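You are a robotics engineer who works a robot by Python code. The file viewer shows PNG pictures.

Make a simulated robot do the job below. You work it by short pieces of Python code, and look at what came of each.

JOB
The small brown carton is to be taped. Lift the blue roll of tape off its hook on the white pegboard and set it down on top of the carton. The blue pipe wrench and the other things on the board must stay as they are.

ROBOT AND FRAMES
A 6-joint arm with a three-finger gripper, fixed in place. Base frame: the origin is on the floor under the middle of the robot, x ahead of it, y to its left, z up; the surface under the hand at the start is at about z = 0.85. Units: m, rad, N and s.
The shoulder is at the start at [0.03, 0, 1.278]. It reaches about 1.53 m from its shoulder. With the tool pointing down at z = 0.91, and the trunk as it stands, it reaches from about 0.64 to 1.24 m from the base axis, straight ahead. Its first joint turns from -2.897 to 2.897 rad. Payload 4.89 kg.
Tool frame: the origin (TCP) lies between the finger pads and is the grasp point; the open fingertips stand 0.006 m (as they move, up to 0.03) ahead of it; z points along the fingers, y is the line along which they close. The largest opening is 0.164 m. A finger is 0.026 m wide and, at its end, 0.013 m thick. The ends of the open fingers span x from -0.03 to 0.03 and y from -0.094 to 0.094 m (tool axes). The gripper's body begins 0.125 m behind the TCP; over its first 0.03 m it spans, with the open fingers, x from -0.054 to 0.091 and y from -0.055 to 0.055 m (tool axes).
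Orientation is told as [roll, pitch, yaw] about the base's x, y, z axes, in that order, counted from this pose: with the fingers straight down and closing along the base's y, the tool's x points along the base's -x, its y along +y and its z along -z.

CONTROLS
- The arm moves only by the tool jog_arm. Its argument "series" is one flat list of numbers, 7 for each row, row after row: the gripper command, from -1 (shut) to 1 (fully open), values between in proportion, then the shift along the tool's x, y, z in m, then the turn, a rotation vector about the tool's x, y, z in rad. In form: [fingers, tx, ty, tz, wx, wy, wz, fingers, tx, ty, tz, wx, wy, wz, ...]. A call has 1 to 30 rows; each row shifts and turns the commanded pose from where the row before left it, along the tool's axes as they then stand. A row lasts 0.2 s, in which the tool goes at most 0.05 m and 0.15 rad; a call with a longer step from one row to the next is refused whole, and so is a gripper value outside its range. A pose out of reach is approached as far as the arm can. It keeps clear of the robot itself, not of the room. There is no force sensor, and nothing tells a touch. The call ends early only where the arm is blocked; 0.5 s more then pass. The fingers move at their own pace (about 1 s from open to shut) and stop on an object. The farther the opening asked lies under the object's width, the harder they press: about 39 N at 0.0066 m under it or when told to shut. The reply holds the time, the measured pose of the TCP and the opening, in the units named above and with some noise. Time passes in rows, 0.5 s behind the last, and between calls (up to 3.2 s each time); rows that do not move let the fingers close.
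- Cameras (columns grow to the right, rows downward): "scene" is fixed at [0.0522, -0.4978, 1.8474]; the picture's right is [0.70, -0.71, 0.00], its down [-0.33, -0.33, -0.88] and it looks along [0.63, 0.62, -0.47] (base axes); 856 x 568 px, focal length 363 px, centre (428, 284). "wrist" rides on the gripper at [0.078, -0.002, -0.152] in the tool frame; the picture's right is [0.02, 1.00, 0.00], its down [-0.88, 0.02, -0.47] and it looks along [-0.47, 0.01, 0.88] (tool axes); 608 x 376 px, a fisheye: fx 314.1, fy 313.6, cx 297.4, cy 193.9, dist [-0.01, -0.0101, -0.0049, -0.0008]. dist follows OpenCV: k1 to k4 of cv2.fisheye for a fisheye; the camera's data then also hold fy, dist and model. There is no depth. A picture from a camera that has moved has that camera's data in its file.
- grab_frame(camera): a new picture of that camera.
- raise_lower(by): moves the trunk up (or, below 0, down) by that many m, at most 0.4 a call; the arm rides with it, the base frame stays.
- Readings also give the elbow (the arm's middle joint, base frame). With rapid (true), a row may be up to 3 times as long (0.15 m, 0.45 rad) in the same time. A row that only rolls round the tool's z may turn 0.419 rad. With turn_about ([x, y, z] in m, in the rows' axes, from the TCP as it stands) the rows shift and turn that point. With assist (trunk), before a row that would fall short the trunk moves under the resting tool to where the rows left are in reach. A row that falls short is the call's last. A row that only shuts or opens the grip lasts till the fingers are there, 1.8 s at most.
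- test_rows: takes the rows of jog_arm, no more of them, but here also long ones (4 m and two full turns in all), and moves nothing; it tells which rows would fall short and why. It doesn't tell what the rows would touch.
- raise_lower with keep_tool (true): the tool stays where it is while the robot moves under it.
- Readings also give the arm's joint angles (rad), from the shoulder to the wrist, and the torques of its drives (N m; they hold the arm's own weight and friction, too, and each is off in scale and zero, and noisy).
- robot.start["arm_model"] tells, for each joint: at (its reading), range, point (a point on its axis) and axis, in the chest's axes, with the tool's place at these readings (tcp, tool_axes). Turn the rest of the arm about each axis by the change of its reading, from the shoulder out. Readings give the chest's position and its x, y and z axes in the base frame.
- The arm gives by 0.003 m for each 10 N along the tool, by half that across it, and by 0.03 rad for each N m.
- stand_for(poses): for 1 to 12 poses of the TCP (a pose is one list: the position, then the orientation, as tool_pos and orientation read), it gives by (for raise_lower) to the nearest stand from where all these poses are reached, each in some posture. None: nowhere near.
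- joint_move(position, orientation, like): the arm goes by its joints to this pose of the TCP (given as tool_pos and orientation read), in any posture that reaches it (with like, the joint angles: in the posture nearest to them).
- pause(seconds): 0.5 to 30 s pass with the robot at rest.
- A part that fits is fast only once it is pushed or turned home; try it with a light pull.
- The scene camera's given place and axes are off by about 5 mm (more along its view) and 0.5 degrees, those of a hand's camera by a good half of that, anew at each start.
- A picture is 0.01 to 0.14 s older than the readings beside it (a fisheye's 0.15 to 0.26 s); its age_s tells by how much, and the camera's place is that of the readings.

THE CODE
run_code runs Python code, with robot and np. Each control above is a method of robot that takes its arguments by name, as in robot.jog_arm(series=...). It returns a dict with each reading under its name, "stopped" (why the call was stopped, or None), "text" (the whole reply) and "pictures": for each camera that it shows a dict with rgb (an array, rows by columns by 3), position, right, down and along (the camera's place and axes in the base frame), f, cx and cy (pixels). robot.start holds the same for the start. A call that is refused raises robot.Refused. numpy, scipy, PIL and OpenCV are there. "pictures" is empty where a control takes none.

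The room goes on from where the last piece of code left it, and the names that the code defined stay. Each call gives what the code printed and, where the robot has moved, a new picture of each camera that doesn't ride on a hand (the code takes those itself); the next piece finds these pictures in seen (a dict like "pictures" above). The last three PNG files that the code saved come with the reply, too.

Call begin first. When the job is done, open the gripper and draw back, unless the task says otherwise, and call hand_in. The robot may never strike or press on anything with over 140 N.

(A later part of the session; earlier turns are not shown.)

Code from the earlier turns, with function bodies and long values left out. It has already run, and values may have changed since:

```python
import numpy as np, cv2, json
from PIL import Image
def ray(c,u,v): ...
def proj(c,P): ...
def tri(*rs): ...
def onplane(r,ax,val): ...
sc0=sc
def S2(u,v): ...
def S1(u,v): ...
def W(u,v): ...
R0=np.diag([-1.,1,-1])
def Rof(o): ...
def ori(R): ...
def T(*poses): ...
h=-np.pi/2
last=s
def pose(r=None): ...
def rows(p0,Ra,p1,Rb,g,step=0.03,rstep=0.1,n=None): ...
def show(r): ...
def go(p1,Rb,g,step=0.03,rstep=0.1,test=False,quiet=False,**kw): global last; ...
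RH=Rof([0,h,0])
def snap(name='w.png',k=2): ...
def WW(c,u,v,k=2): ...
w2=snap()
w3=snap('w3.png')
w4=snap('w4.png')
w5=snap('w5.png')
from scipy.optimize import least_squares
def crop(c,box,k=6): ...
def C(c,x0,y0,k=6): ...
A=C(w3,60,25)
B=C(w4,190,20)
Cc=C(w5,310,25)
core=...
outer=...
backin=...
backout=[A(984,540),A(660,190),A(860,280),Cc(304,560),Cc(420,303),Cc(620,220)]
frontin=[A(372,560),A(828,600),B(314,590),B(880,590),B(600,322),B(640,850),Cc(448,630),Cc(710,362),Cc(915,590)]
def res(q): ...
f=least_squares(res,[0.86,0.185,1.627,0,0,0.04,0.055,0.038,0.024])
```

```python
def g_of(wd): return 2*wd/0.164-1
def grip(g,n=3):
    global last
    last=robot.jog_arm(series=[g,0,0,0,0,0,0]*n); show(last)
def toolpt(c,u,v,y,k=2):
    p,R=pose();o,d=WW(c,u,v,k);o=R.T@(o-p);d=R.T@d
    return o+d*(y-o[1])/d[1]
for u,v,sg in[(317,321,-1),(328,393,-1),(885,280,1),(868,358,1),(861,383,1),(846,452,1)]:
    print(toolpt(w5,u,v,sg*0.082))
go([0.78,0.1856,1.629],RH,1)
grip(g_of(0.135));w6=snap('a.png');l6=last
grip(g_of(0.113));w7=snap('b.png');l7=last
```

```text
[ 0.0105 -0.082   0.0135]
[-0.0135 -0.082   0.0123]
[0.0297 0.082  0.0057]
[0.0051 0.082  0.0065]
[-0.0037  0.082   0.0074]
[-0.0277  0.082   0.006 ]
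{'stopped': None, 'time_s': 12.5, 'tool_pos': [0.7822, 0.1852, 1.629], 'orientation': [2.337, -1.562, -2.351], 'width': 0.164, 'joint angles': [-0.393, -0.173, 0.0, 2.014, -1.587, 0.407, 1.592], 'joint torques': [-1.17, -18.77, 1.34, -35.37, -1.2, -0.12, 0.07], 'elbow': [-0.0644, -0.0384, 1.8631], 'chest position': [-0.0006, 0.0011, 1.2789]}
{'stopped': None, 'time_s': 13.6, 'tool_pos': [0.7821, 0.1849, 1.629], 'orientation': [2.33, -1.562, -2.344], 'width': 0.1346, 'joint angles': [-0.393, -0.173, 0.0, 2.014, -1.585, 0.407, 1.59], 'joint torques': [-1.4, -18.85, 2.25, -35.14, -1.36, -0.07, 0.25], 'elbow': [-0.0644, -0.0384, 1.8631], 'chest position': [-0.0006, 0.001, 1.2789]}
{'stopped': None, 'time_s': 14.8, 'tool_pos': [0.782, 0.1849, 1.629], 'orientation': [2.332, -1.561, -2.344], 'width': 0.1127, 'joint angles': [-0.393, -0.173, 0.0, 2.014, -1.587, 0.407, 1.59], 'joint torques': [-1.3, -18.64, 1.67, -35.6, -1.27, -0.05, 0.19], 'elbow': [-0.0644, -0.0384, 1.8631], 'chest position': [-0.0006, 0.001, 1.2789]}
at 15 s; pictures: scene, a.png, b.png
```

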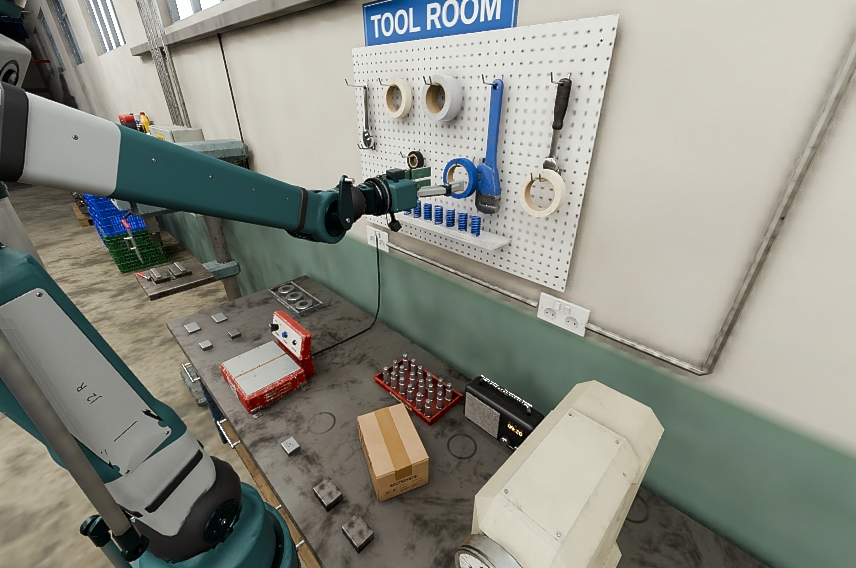

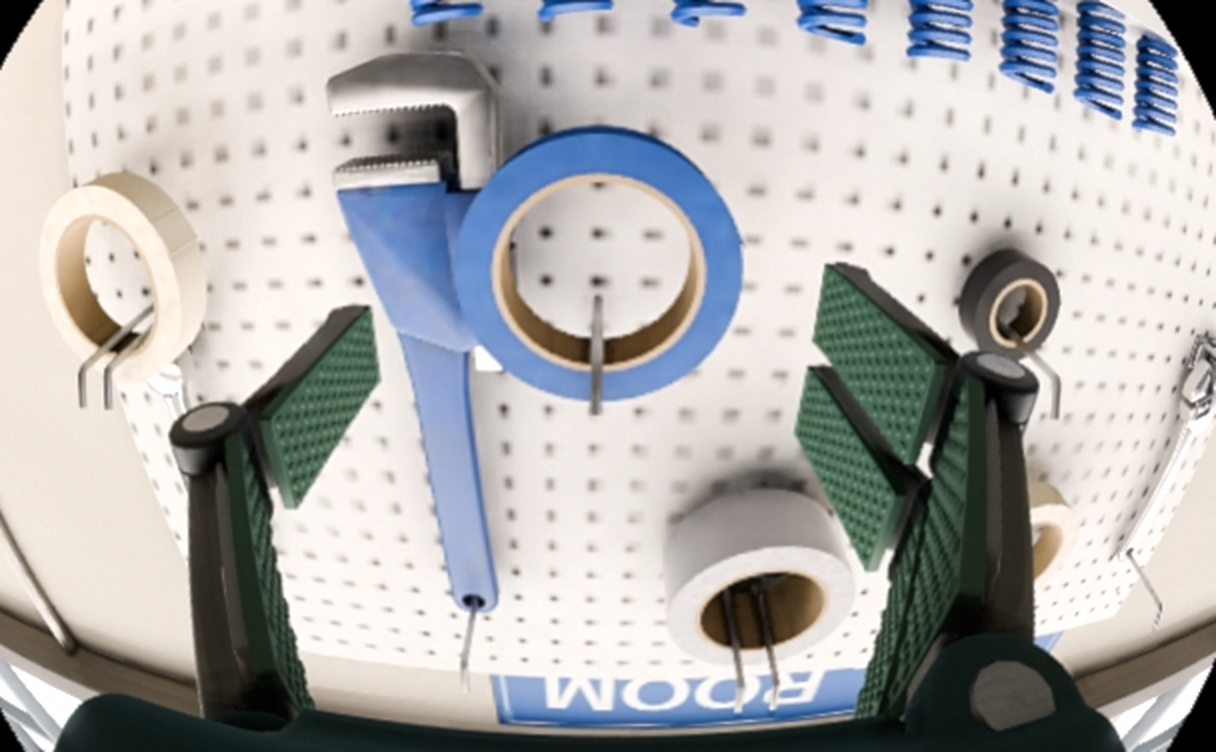

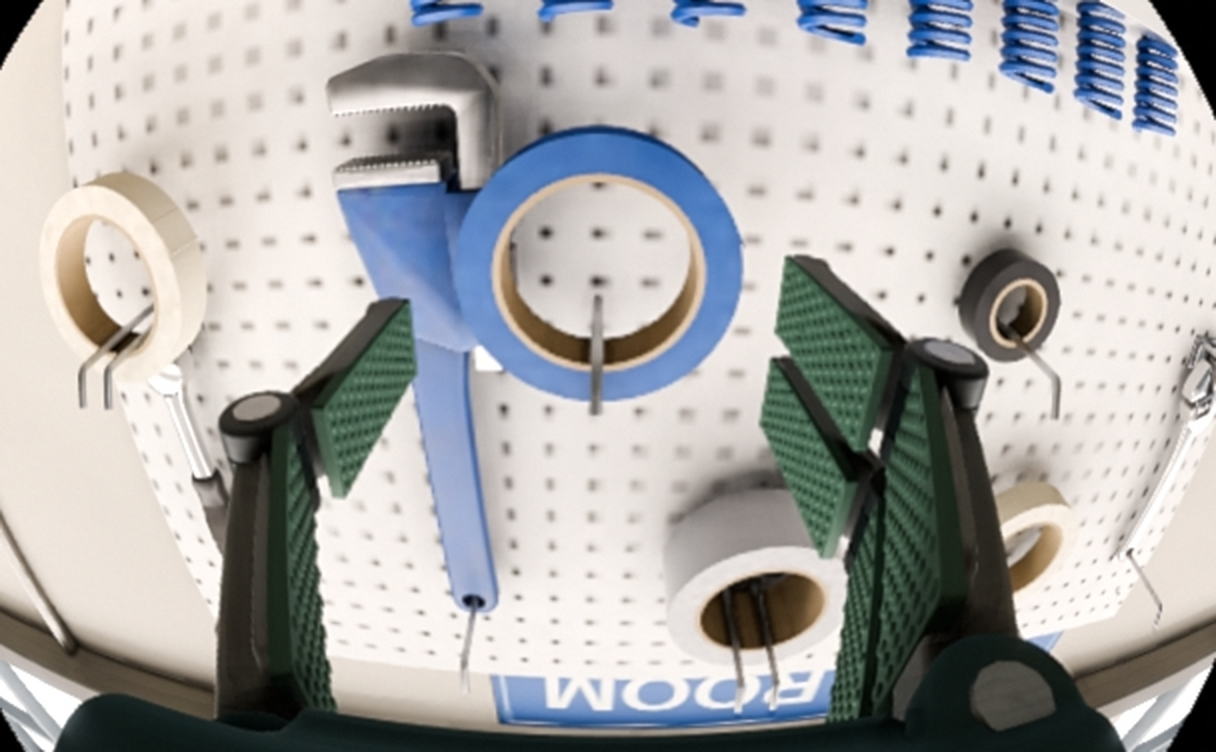

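```python
def toolpx(c,u,v,ax,val,k=2):
    p,R=pose();o,d=WW(c,u,v,k);o=R.T@(o-p);d=R.T@d
    return o+d*(val-o[ax])/d[ax]
for c,wd,L in[(w6,0.1346,[(371,307,-1),(381,378,-1),(826,266,1),(813,342,1),(808,368,1),(796,432,1)]),(w7,0.1127,[(409,299,-1),(416,371,-1),(786,257,1),(776,333,1),(772,359,1),(761,425,1)])]:
    for u,v,sg in L: print(wd,toolpx(c,u,v,1,sg*wd/2))
```

```text
0.1346 [ 0.0109 -0.0673  0.0223]
0.1346 [-0.014  -0.0673  0.0227]
0.1346 [0.0297 0.0673 0.0143]
0.1346 [0.0055 0.0673 0.0147]
0.1346 [-0.0033  0.0673  0.0149]
0.1346 [-0.0261  0.0673  0.0142]
0.1127 [ 0.0114 -0.0563  0.0277]
0.1127 [-0.0134 -0.0563  0.027 ]
0.1127 [0.0301 0.0563 0.0191]
0.1127 [0.0063 0.0563 0.0186]
0.1127 [-0.0025  0.0563  0.0185]
0.1127 [-0.0262  0.0563  0.0184]
at 15 s; pictures: none, as the robot has not moved
```

```python
RG=Rof([0,h+0.044,0]);print(RG)
gA=g_of(0.136)
grip(gA)
go([0.835,0.1843,1.630],RG,gA,step=0.012)
w8=snap('a.png')
p,R=pose();print(R)
def overlay(c,pts,name,k=2):
    im=cv2.resize(c['rgb'],None,fx=k,fy=k,interpolation=cv2.INTER_CUBIC)
    for u,v in proj(c,pts): cv2.circle(im,(int(round((u+.5)*k-.5)),int(round((v+.5)*k-.5))),1,(255,0,0),-1)
    Image.fromarray(im).save(name)
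def ring(c,n,r,m=48):
    n=n/np.linalg.norm(n);a=np.cross(n,[0,1,0]);a/=np.linalg.norm(a);b=np.cross(n,a)
    t=np.linspace(0,2*np.pi,m,endpoint=False);return c+r*(np.outer(np.cos(t),a)+np.outer(np.sin(t),b))
tc=f.x[:3].copy();tn=np.array([1,0,-0.044])
overlay(w8,np.r_[ring(tc,tn,0.0565),ring(tc,tn,0.0418)],'a.png')
```

```text
[[-0.044  0.     0.999]
 [ 0.     1.     0.   ]
 [-0.999  0.    -0.044]]
{'stopped': None, 'time_s': 16.2, 'tool_pos': [0.782, 0.1849, 1.629], 'orientation': [2.333, -1.561, -2.346], 'width': 0.1355, 'joint angles': [-0.393, -0.173, 0.0, 2.014, -1.587, 0.407, 1.59], 'joint torques': [-1.04, -18.12, 1.74, -35.46, -1.26, -0.02, 0.09], 'elbow': [-0.0644, -0.0384, 1.8631], 'chest position': [-0.0006, 0.001, 1.2789]}
{'stopped': None, 'time_s': 17.8, 'tool_pos': [0.8359, 0.1857, 1.6295], 'orientation': [0.038, -1.525, -0.034], 'width': 0.1355, 'joint angles': [-0.347, -0.098, 0.0, 1.993, -1.435, 0.346, 1.445], 'joint torques': [-2.26, -23.3, 1.51, -35.86, -1.03, -0.37, 0.13], 'elbow': [-0.0241, -0.0211, 1.8688], 'chest position': [-0.0002, 0.0012, 1.2789]}
[[-0.0458 -0.004   0.9989]
 [ 0.0016  1.      0.004 ]
 [-0.999   0.0017 -0.0457]]
at 18 s; pictures: scene, a.png
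```

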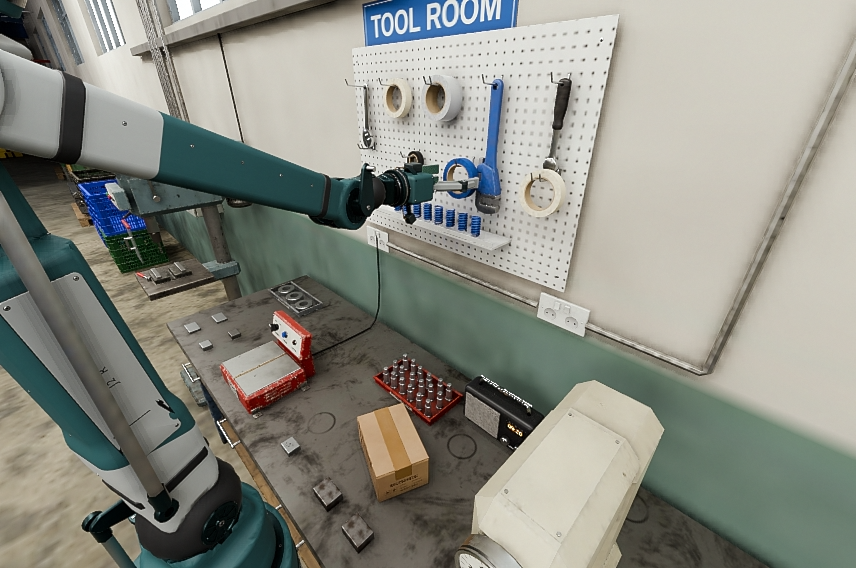

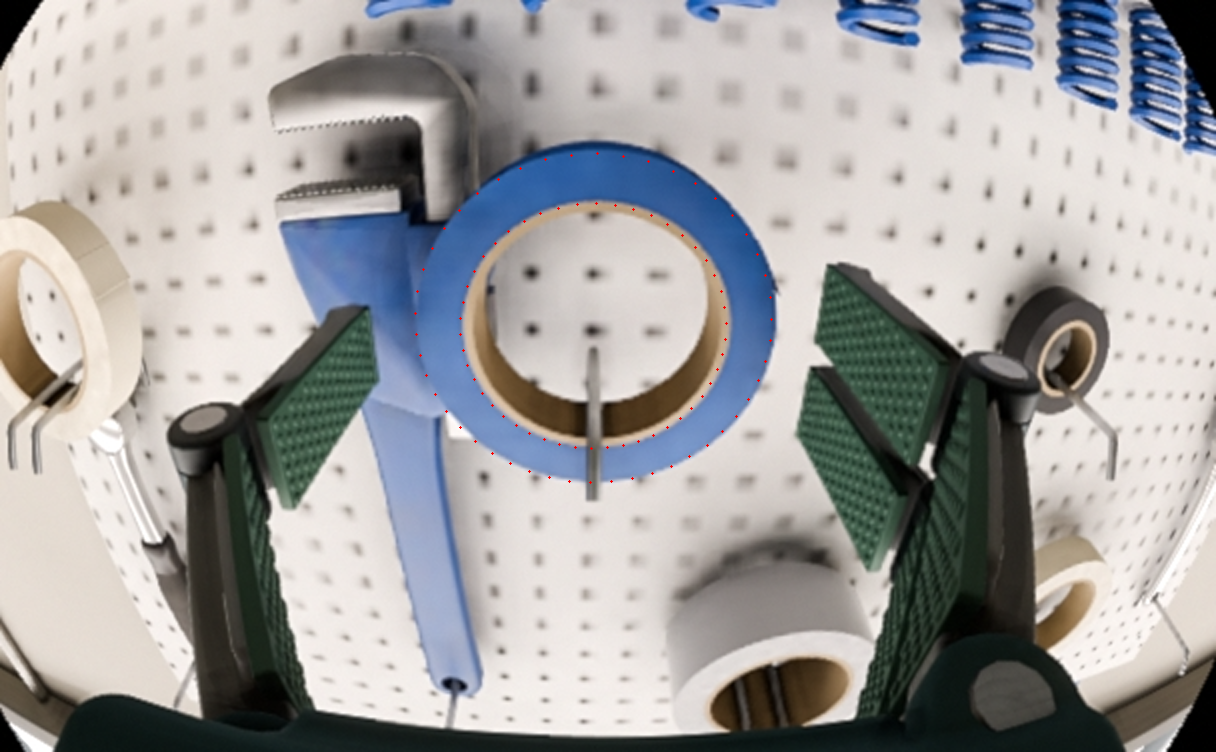

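```python
go([0.861,0.1843,1.6288],RG,gA,step=0.007)
w9=snap('a.png')
overlay(w9,np.r_[ring(tc,tn,0.0565),ring(tc,tn,0.0418)],'a.png')
def scrop(box,name='s.png',k=5):
    c=robot.grab_frame(camera='scene')['pictures']['scene'];crop(c,box,k).save(name);return c
c=scrop((400,130,530,240),k=8)
```

```text
{'stopped': None, 'time_s': 19.1, 'tool_pos': [0.8592, 0.1843, 1.6313], 'orientation': [0.042, -1.525, -0.043], 'width': 0.1355, 'joint angles': [-0.333, -0.058, 0.0, 1.995, -1.431, 0.339, 1.442], 'joint torques': [-0.59, -24.07, 2.13, -34.94, -0.98, -0.38, -0.04], 'elbow': [-0.0045, -0.0096, 1.867], 'chest position': [-0.0005, 0.001, 1.2789]}
at 19 s; pictures: scene, a.png, s.png
```

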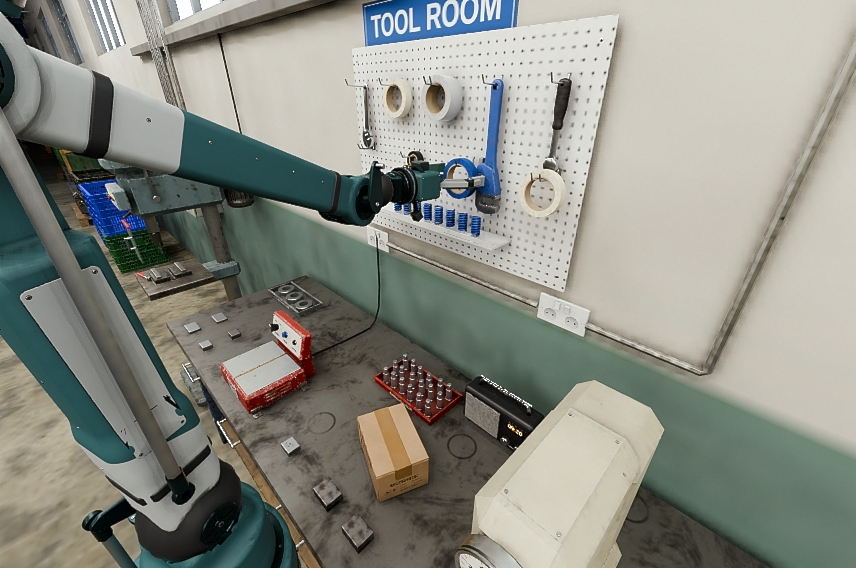

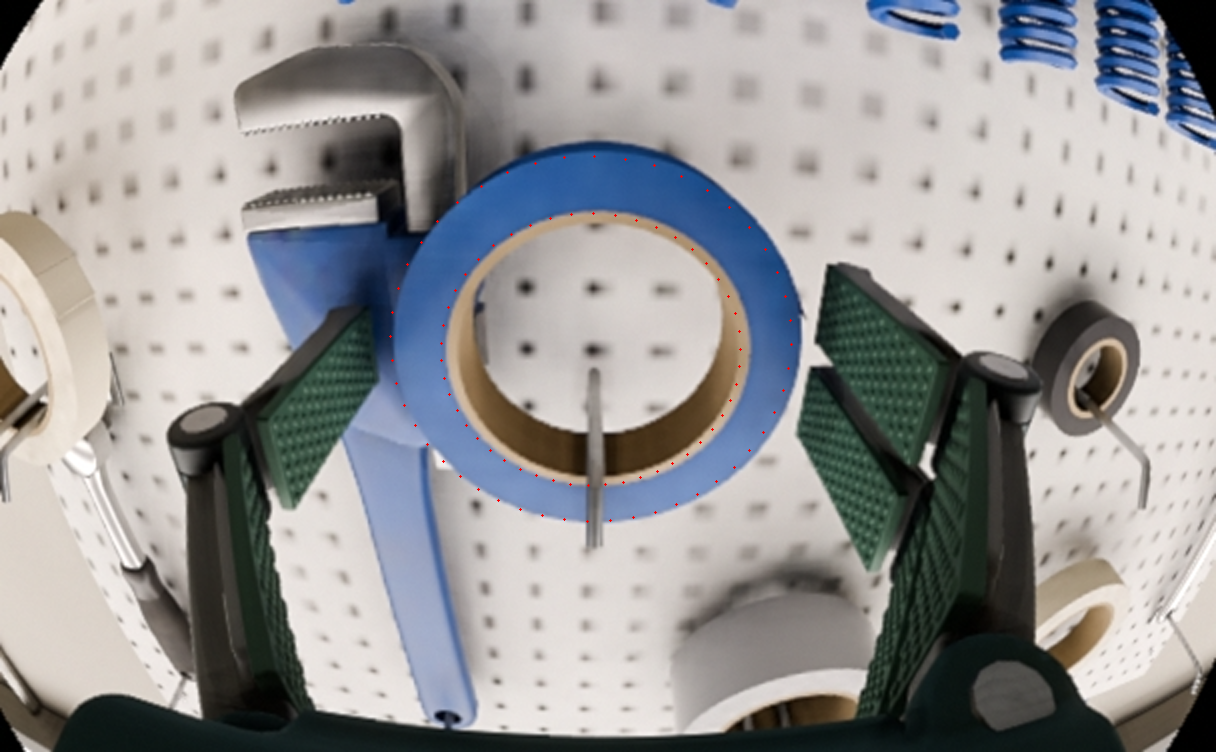

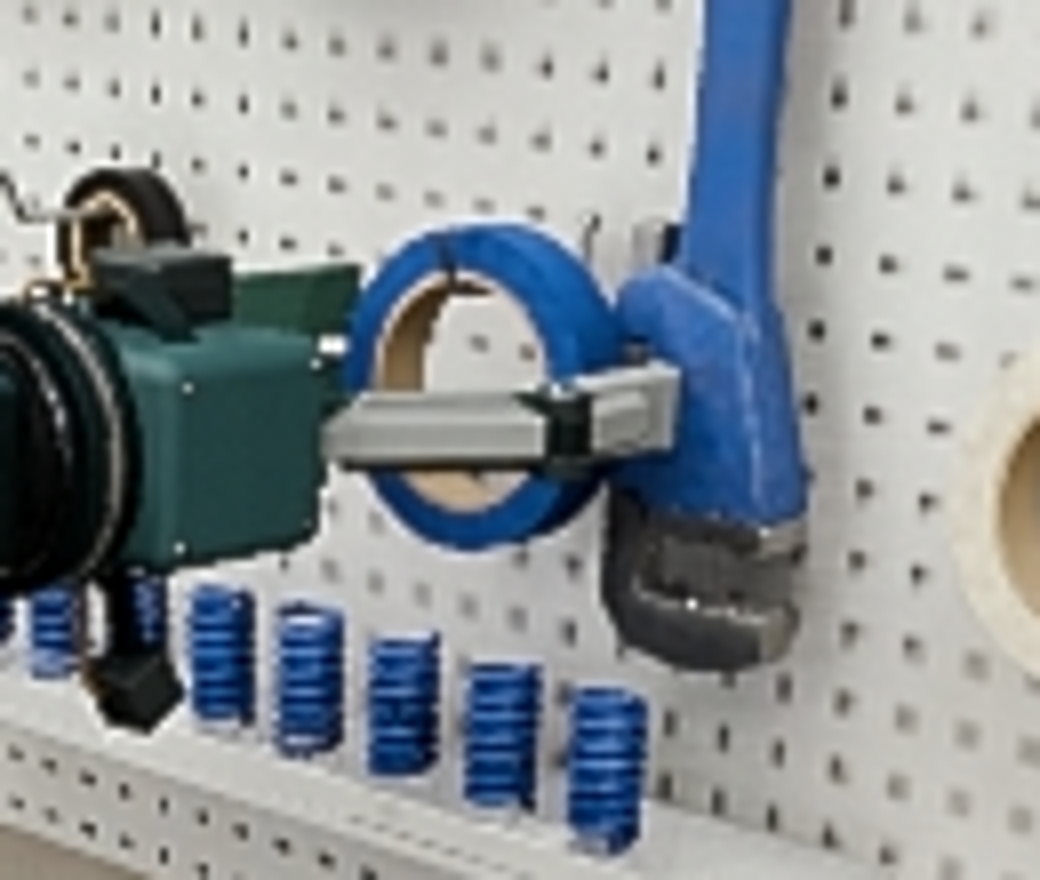

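```python
go([0.861,0.1848,1.6295],RG,gA,step=0.007)
ser=[]
for wd in (0.128,0.122,0.117,0.113,0.109,0.104,0.100,0.100): ser+=[g_of(wd),0,0,0,0,0,0]
last=robot.jog_arm(series=ser);show(last)
gC=g_of(0.100)
w10=snap('a.png')
overlay(w10,np.r_[ring(tc,tn,0.0565),ring(tc,tn,0.0418)],'a.png')
c=scrop((400,130,530,240),k=8)
```

```text
{'stopped': None, 'time_s': 19.7, 'tool_pos': [0.8614, 0.1842, 1.6294], 'orientation': [0.035, -1.525, -0.038], 'width': 0.1355, 'joint angles': [-0.333, -0.052, 0.0, 2.0, -1.435, 0.34, 1.443], 'joint torques': [-1.21, -24.15, 1.66, -35.17, -1.17, -0.29, 0.22], 'elbow': [-0.0008, -0.0094, 1.8696], 'chest position': [-0.0007, 0.0011, 1.2789]}
{'stopped': None, 'time_s': 22.2, 'tool_pos': [0.8617, 0.1843, 1.6294], 'orientation': [-0.006, -1.524, 0.002], 'width': 0.1081, 'joint angles': [-0.333, -0.052, 0.0, 1.998, -1.431, 0.34, 1.438], 'joint torques': [-1.02, -24.33, 2.16, -35.54, -1.18, -0.45, 0.11], 'elbow': [-0.0008, -0.0094, 1.8696], 'chest position': [-0.0006, 0.001, 1.2789]}
at 22 s; pictures: scene, a.png, s.png
```

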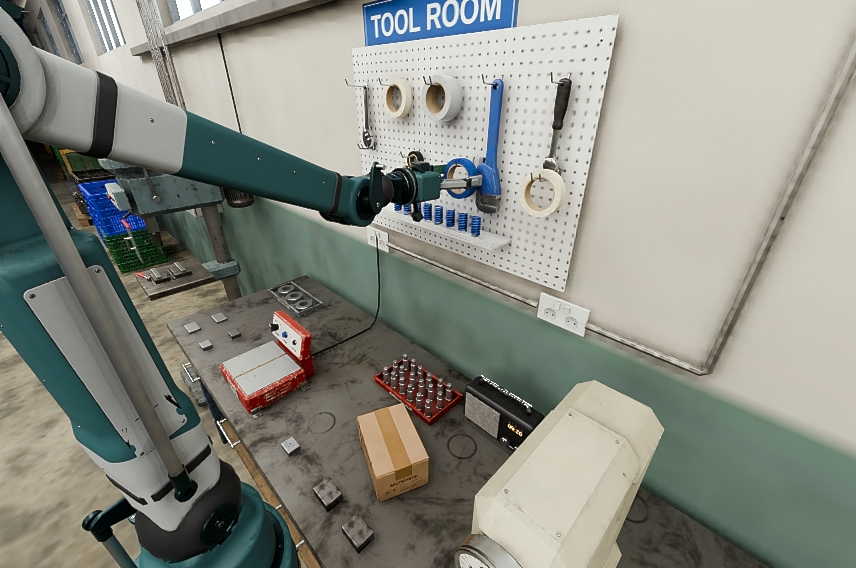

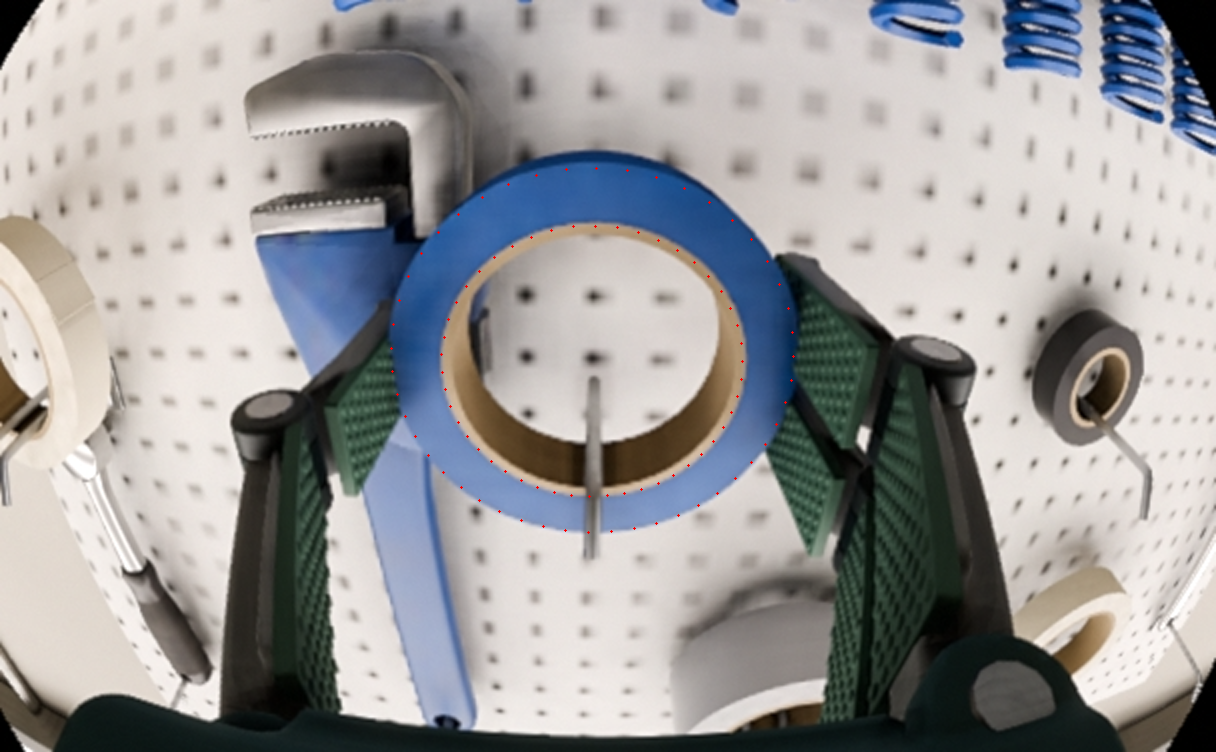

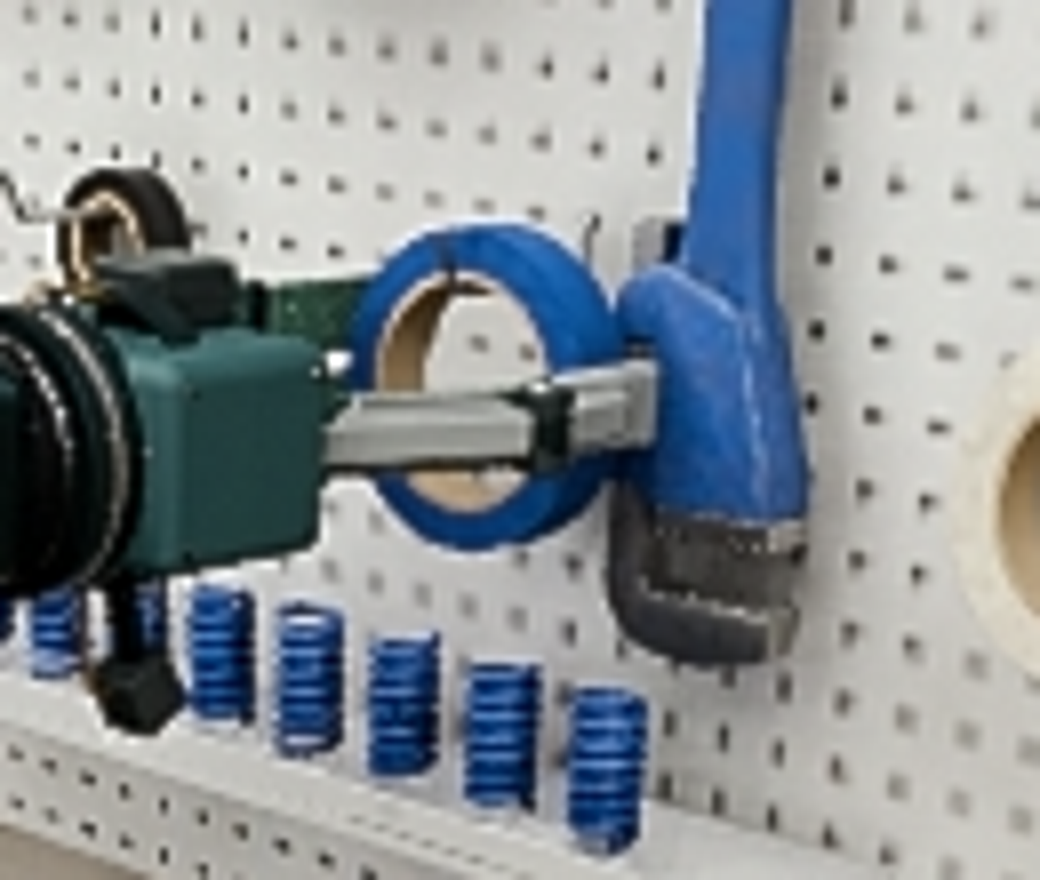

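```python
go([0.8575,0.1843,1.636],RG,gC,step=0.003)
w11=snap('b.png')
go([0.848,0.1843,1.670],RG,gC,step=0.006)
w12=snap('a.png')
c=scrop((400,110,530,240),k=8)
```

```text
{'stopped': None, 'time_s': 23.2, 'tool_pos': [0.8577, 0.185, 1.6351], 'orientation': [-0.148, -1.527, 0.154], 'width': 0.1081, 'joint angles': [-0.332, -0.065, 0.0, 1.986, -1.435, 0.33, 1.435], 'joint torques': [-1.11, -22.71, 2.1, -35.99, -0.96, -0.29, 0.04], 'elbow': [-0.0056, -0.0138, 1.8689], 'chest position': [-0.0005, 0.001, 1.2789]}
{'stopped': None, 'time_s': 25.1, 'tool_pos': [0.8488, 0.1846, 1.668], 'orientation': [-0.002, -1.531, -0.003], 'width': 0.1081, 'joint angles': [-0.34, -0.103, 0.0, 1.92, -1.454, 0.346, 1.461], 'joint torques': [-1.78, -21.96, 2.03, -37.56, -1.0, -0.35, 0.03], 'elbow': [-0.0286, -0.0215, 1.8693], 'chest position': [-0.0005, 0.001, 1.2789]}
at 25 s; pictures: scene, b.png, a.png, s.png
```

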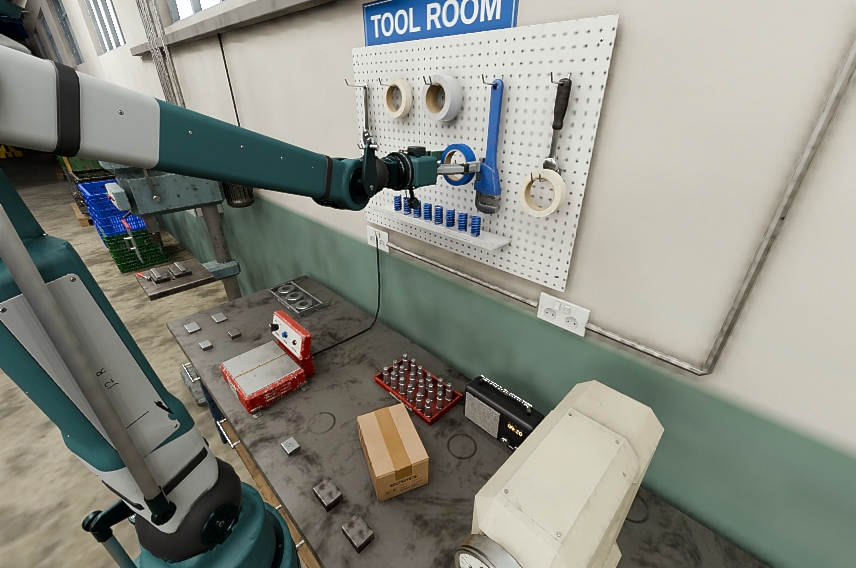

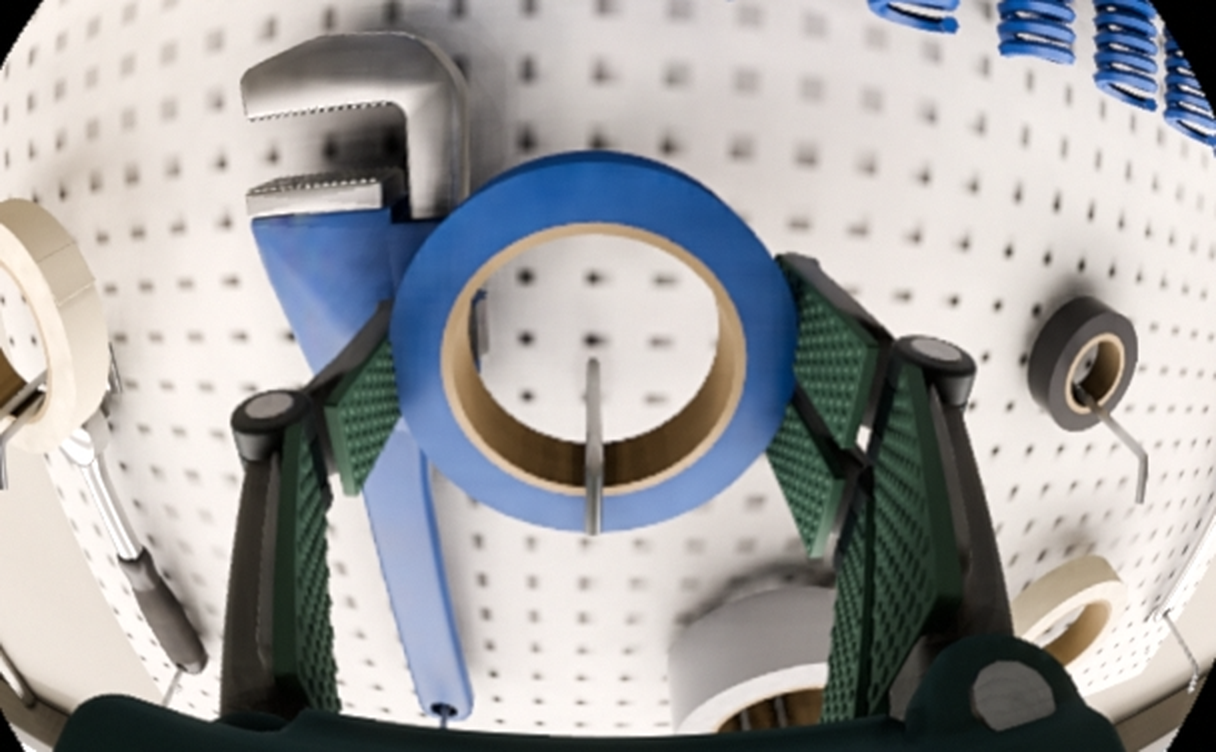

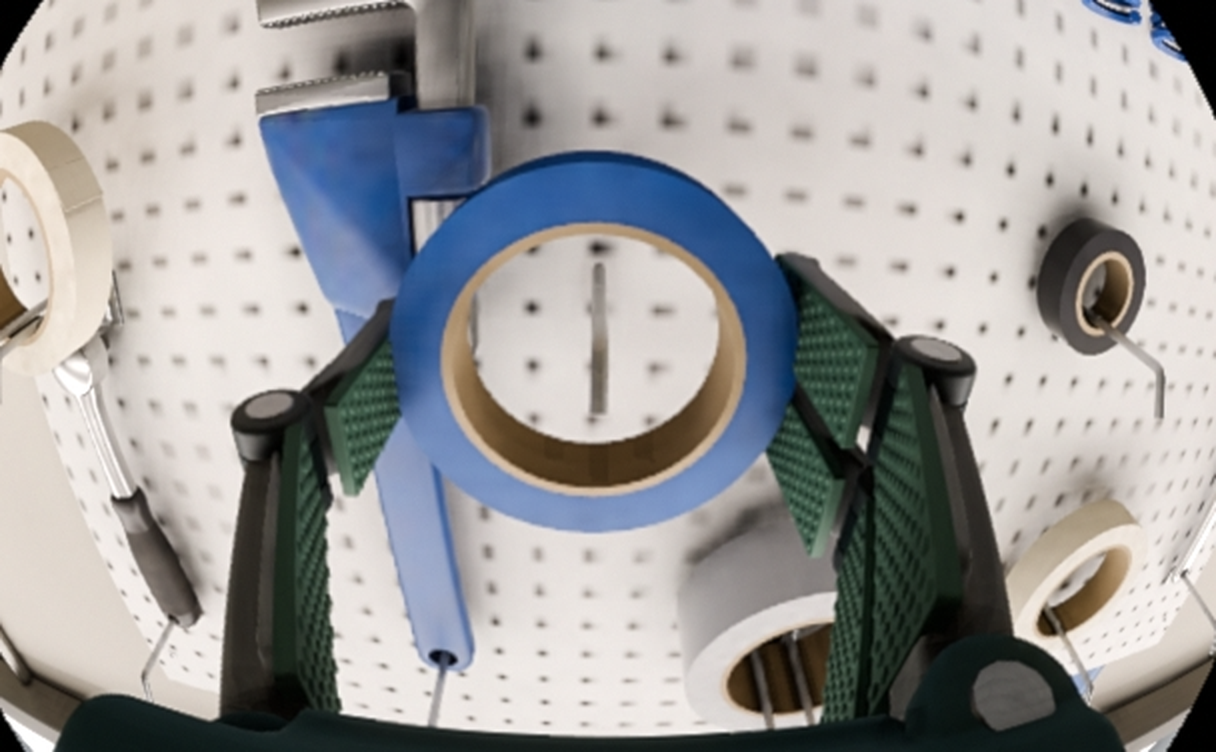

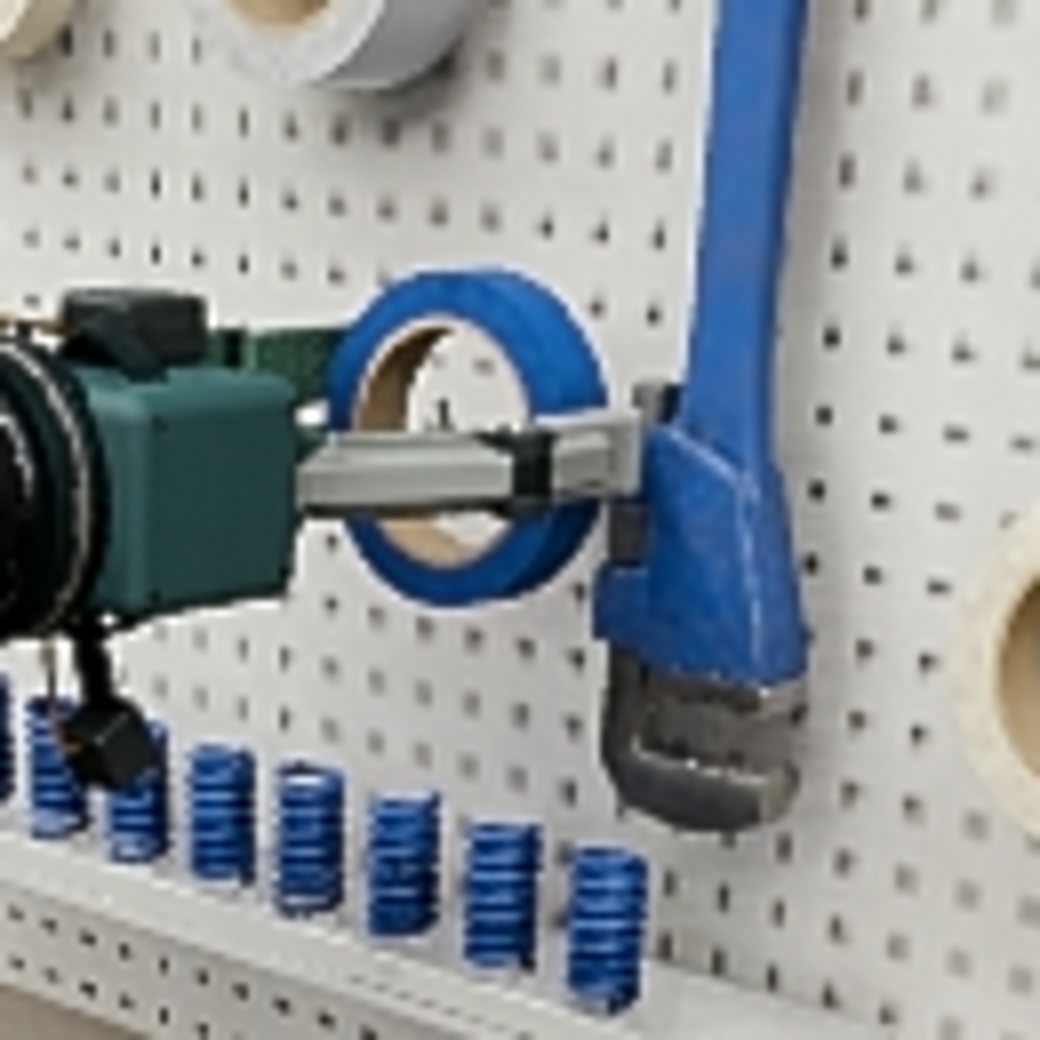

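```python
go([0.80,0.1843,1.670],RG,gC,step=0.008)
go([0.70,0.1843,1.670],RG,gC,step=0.02)
w13=snap('a.png')
c=scrop((340,60,600,260),k=4)
```

```text
{'stopped': None, 'time_s': 26.9, 'tool_pos': [0.7987, 0.1823, 1.6721], 'orientation': [0.084, -1.525, -0.082], 'width': 0.1081, 'joint angles': [-0.367, -0.192, 0.0, 1.894, -1.443, 0.368, 1.456], 'joint torques': [-1.08, -17.63, 2.12, -37.29, -1.25, -0.38, -0.01], 'elbow': [-0.076, -0.0397, 1.8574], 'chest position': [-0.0007, 0.001, 1.2789]}
{'stopped': None, 'time_s': 28.4, 'tool_pos': [0.7, 0.1842, 1.6697], 'orientation': [-0.052, -1.528, 0.055], 'width': 0.1081, 'joint angles': [-0.459, -0.363, 0.0, 1.848, -1.477, 0.459, 1.484], 'joint torques': [-1.42, -10.46, 1.59, -38.82, -1.58, -0.22, 0.11], 'elbow': [-0.1599, -0.0931, 1.832], 'chest position': [-0.0009, 0.0009, 1.2789]}
at 28 s; pictures: scene, a.png, s.png
```

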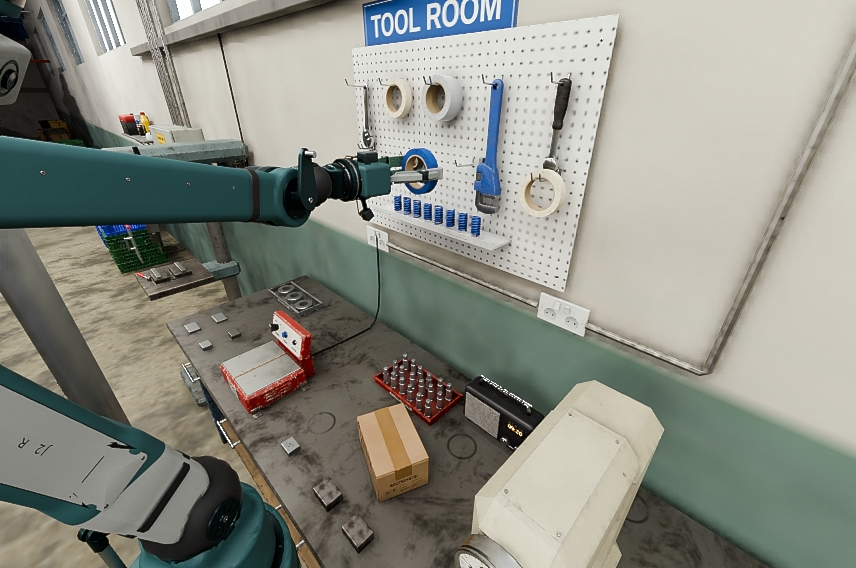

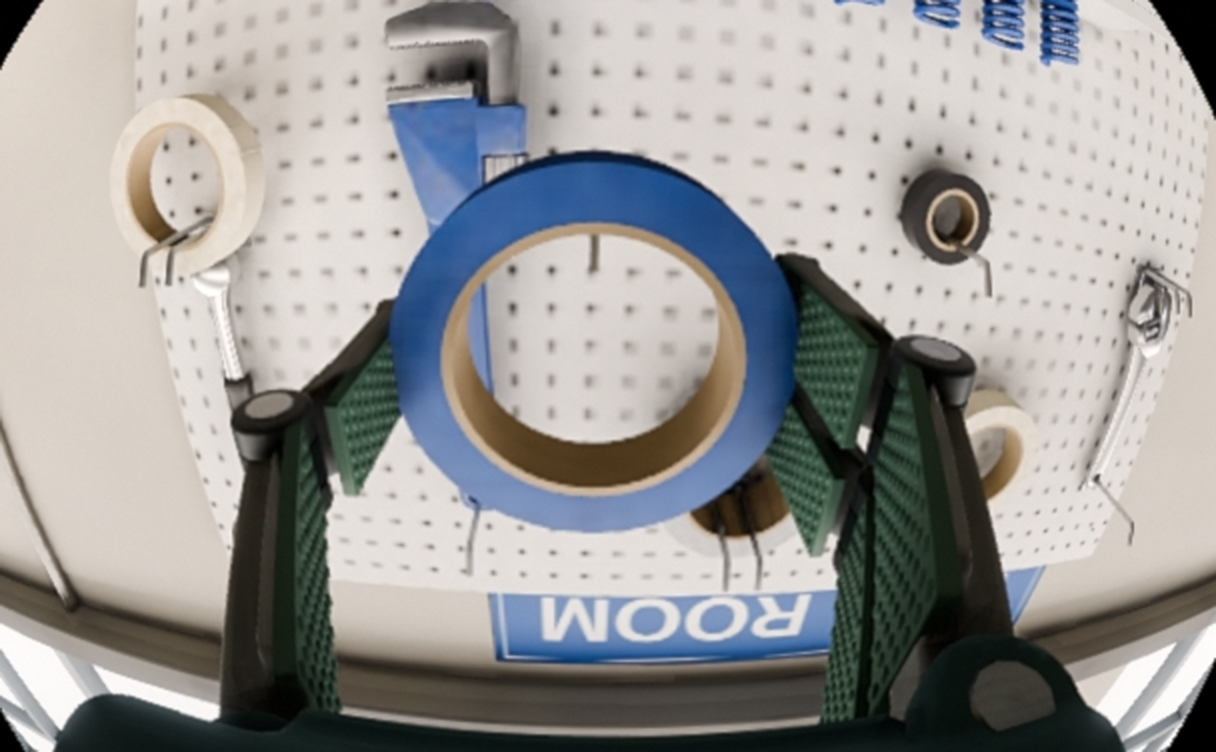

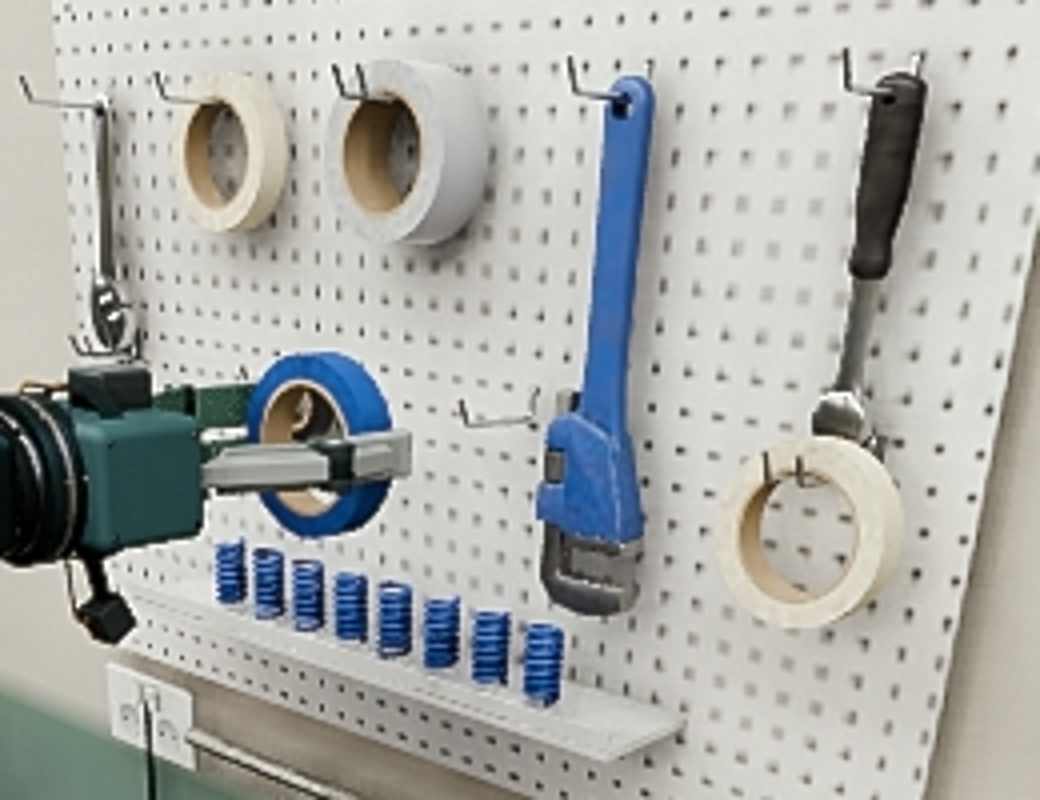

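```python
p0,Ra=pose()
P1=np.array([0.58,0.14,1.50]);P2=np.array([0.492,0.096,1.12]);P3=np.array([0.492,0.096,0.975])
ser=rows(p0,Ra,P1,R0,gC,n=12)+rows(P1,R0,P2,R0,gC,n=10)+rows(P2,R0,P3,R0,gC,n=5)
print(robot.test_rows(series=ser)['text'])
```

```text
would fall short: row 27 (row 27: joint 3 at its end (1 is at the shoulder); short by 0.01 m and 0.0 rad; the last pose is in reach with the trunk moved by -0.05 m; with assist the robot looks for a place from which the rows are in reach)
at 28 s; pictures: scene
```

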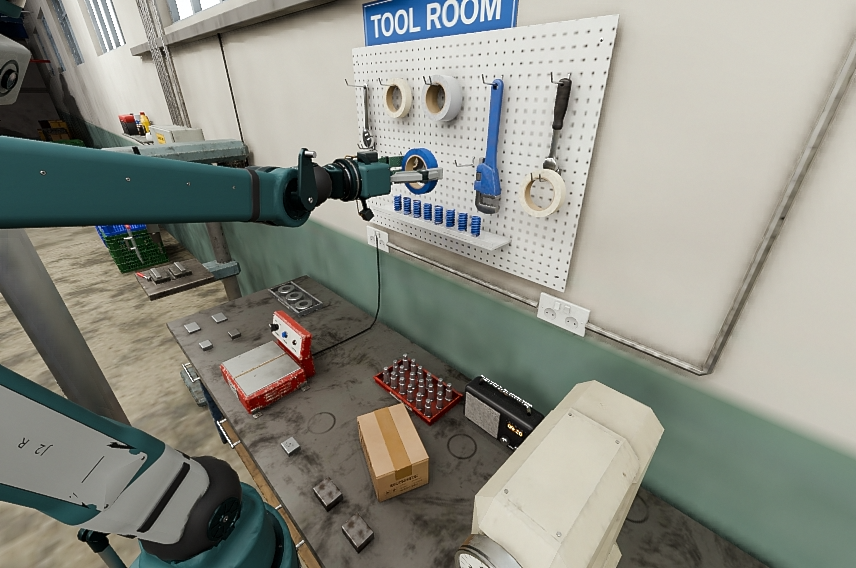

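```python
go(P1,R0,gC,step=0.02,rstep=0.07)
for uv in[(168,325),(240,440),(322,565),(300,545),(215,420)]: print(onplane(ray(sc0,*uv),2,0.85))
w14=snap('a.png')
c=scrop((100,330,400,568),k=4)
```

```text
{'stopped': None, 'time_s': 33.3, 'tool_pos': [0.58, 0.14, 1.5022], 'orientation': [0.001, 0.007, 0.0], 'width': 0.1081, 'joint angles': [-0.248, -0.124, 0.0, 1.696, 0.005, 1.576, 0.248], 'joint torques': [-1.43, -19.87, 2.17, -35.39, -0.22, -0.02, 0.13], 'elbow': [-0.0423, -0.0165, 1.8647], 'chest position': [-0.0006, 0.001, 1.2789]}
[0.2021 1.4161 0.85  ]
[0.1926 0.4975 0.85  ]
[ 0.1937 -0.0021  0.85  ]
[0.178  0.0751 0.85  ]
[0.1636 0.6416 0.85  ]
at 33 s; pictures: scene, a.png, s.png
```

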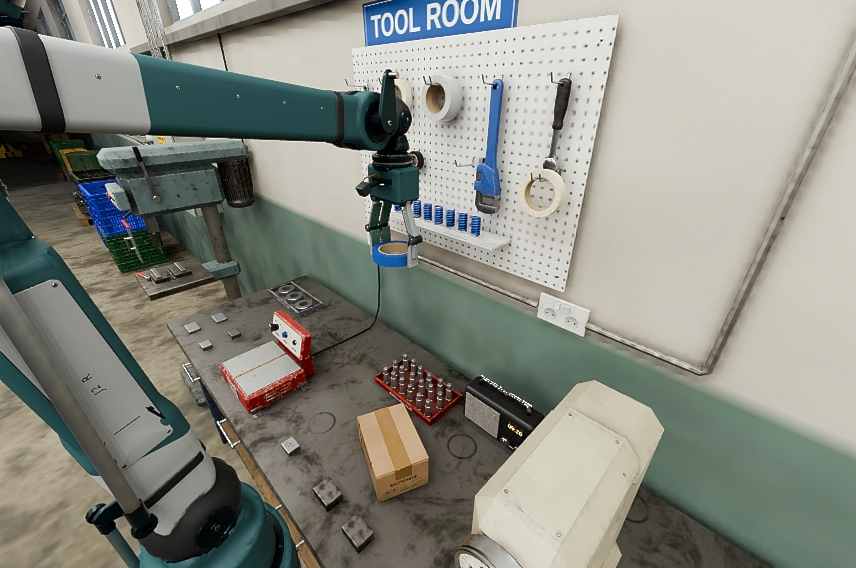

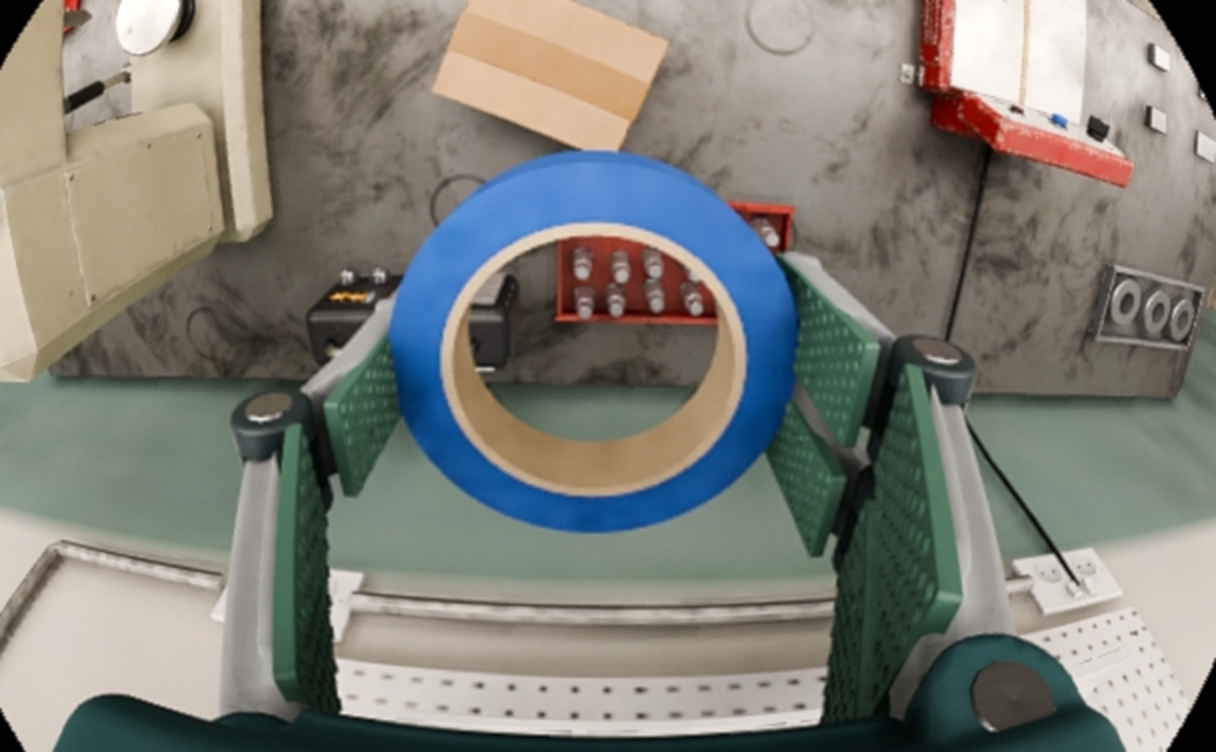

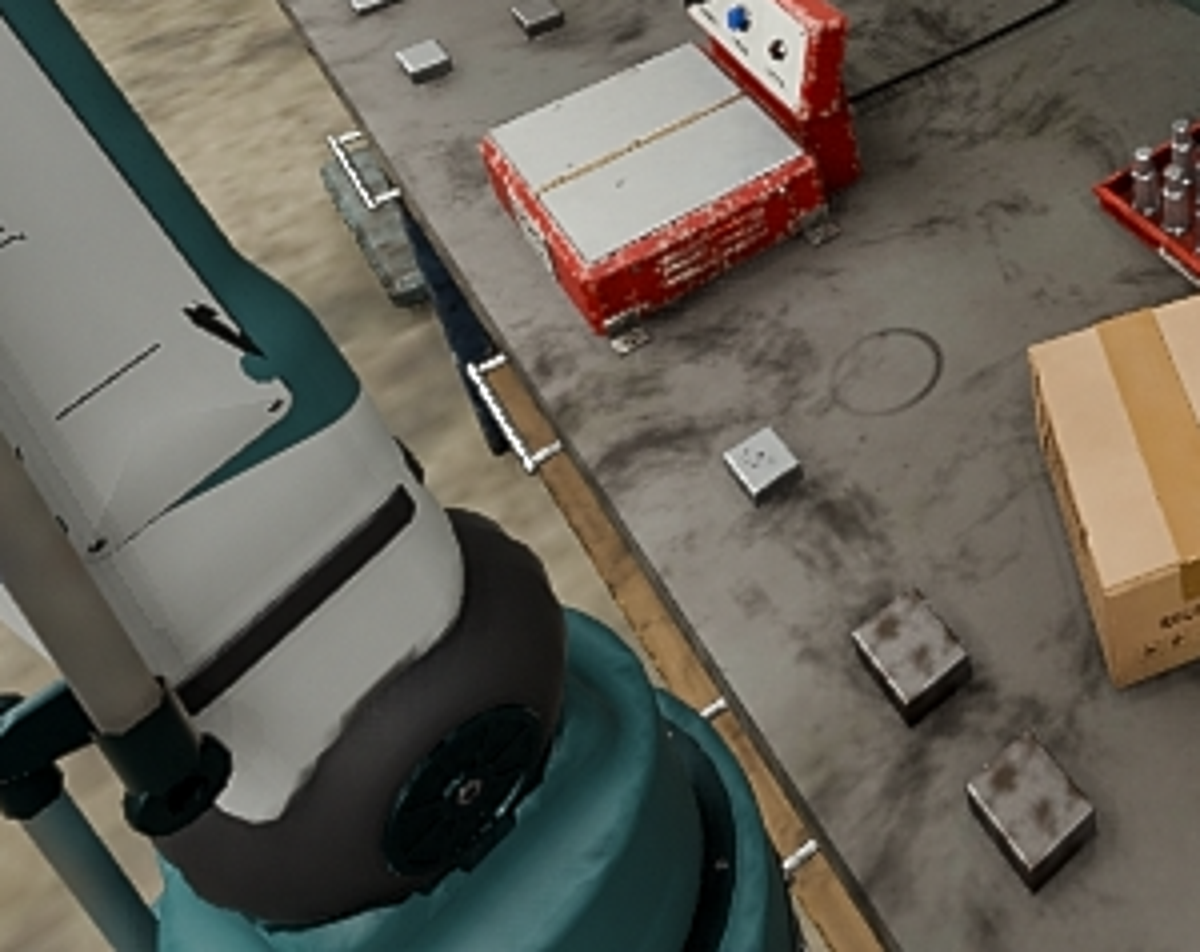

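```python
last=robot.raise_lower(by=-0.07);show(last)
p0,Ra=pose()
P3=np.array([0.492,0.096,0.965])
ser=rows(p0,Ra,P2,R0,gC,n=10)+rows(P2,R0,P3,R0,gC,n=5)
print(robot.test_rows(series=ser)['text'])
```

```text
{'stopped': None, 'time_s': 34.7, 'tool_pos': [0.5801, 0.139, 1.431], 'orientation': [0.002, 0.005, 0.0], 'width': 0.1081, 'joint angles': [-0.248, -0.124, 0.0, 1.7, 0.003, 1.576, 0.248], 'joint torques': [-1.55, -19.84, 1.69, -35.0, -0.34, 0.06, 0.18], 'elbow': [-0.04, -0.0175, 1.7975], 'chest position': [-0.0008, -0.0012, 1.2101]}
every row is in reach
at 35 s; pictures: scene
```

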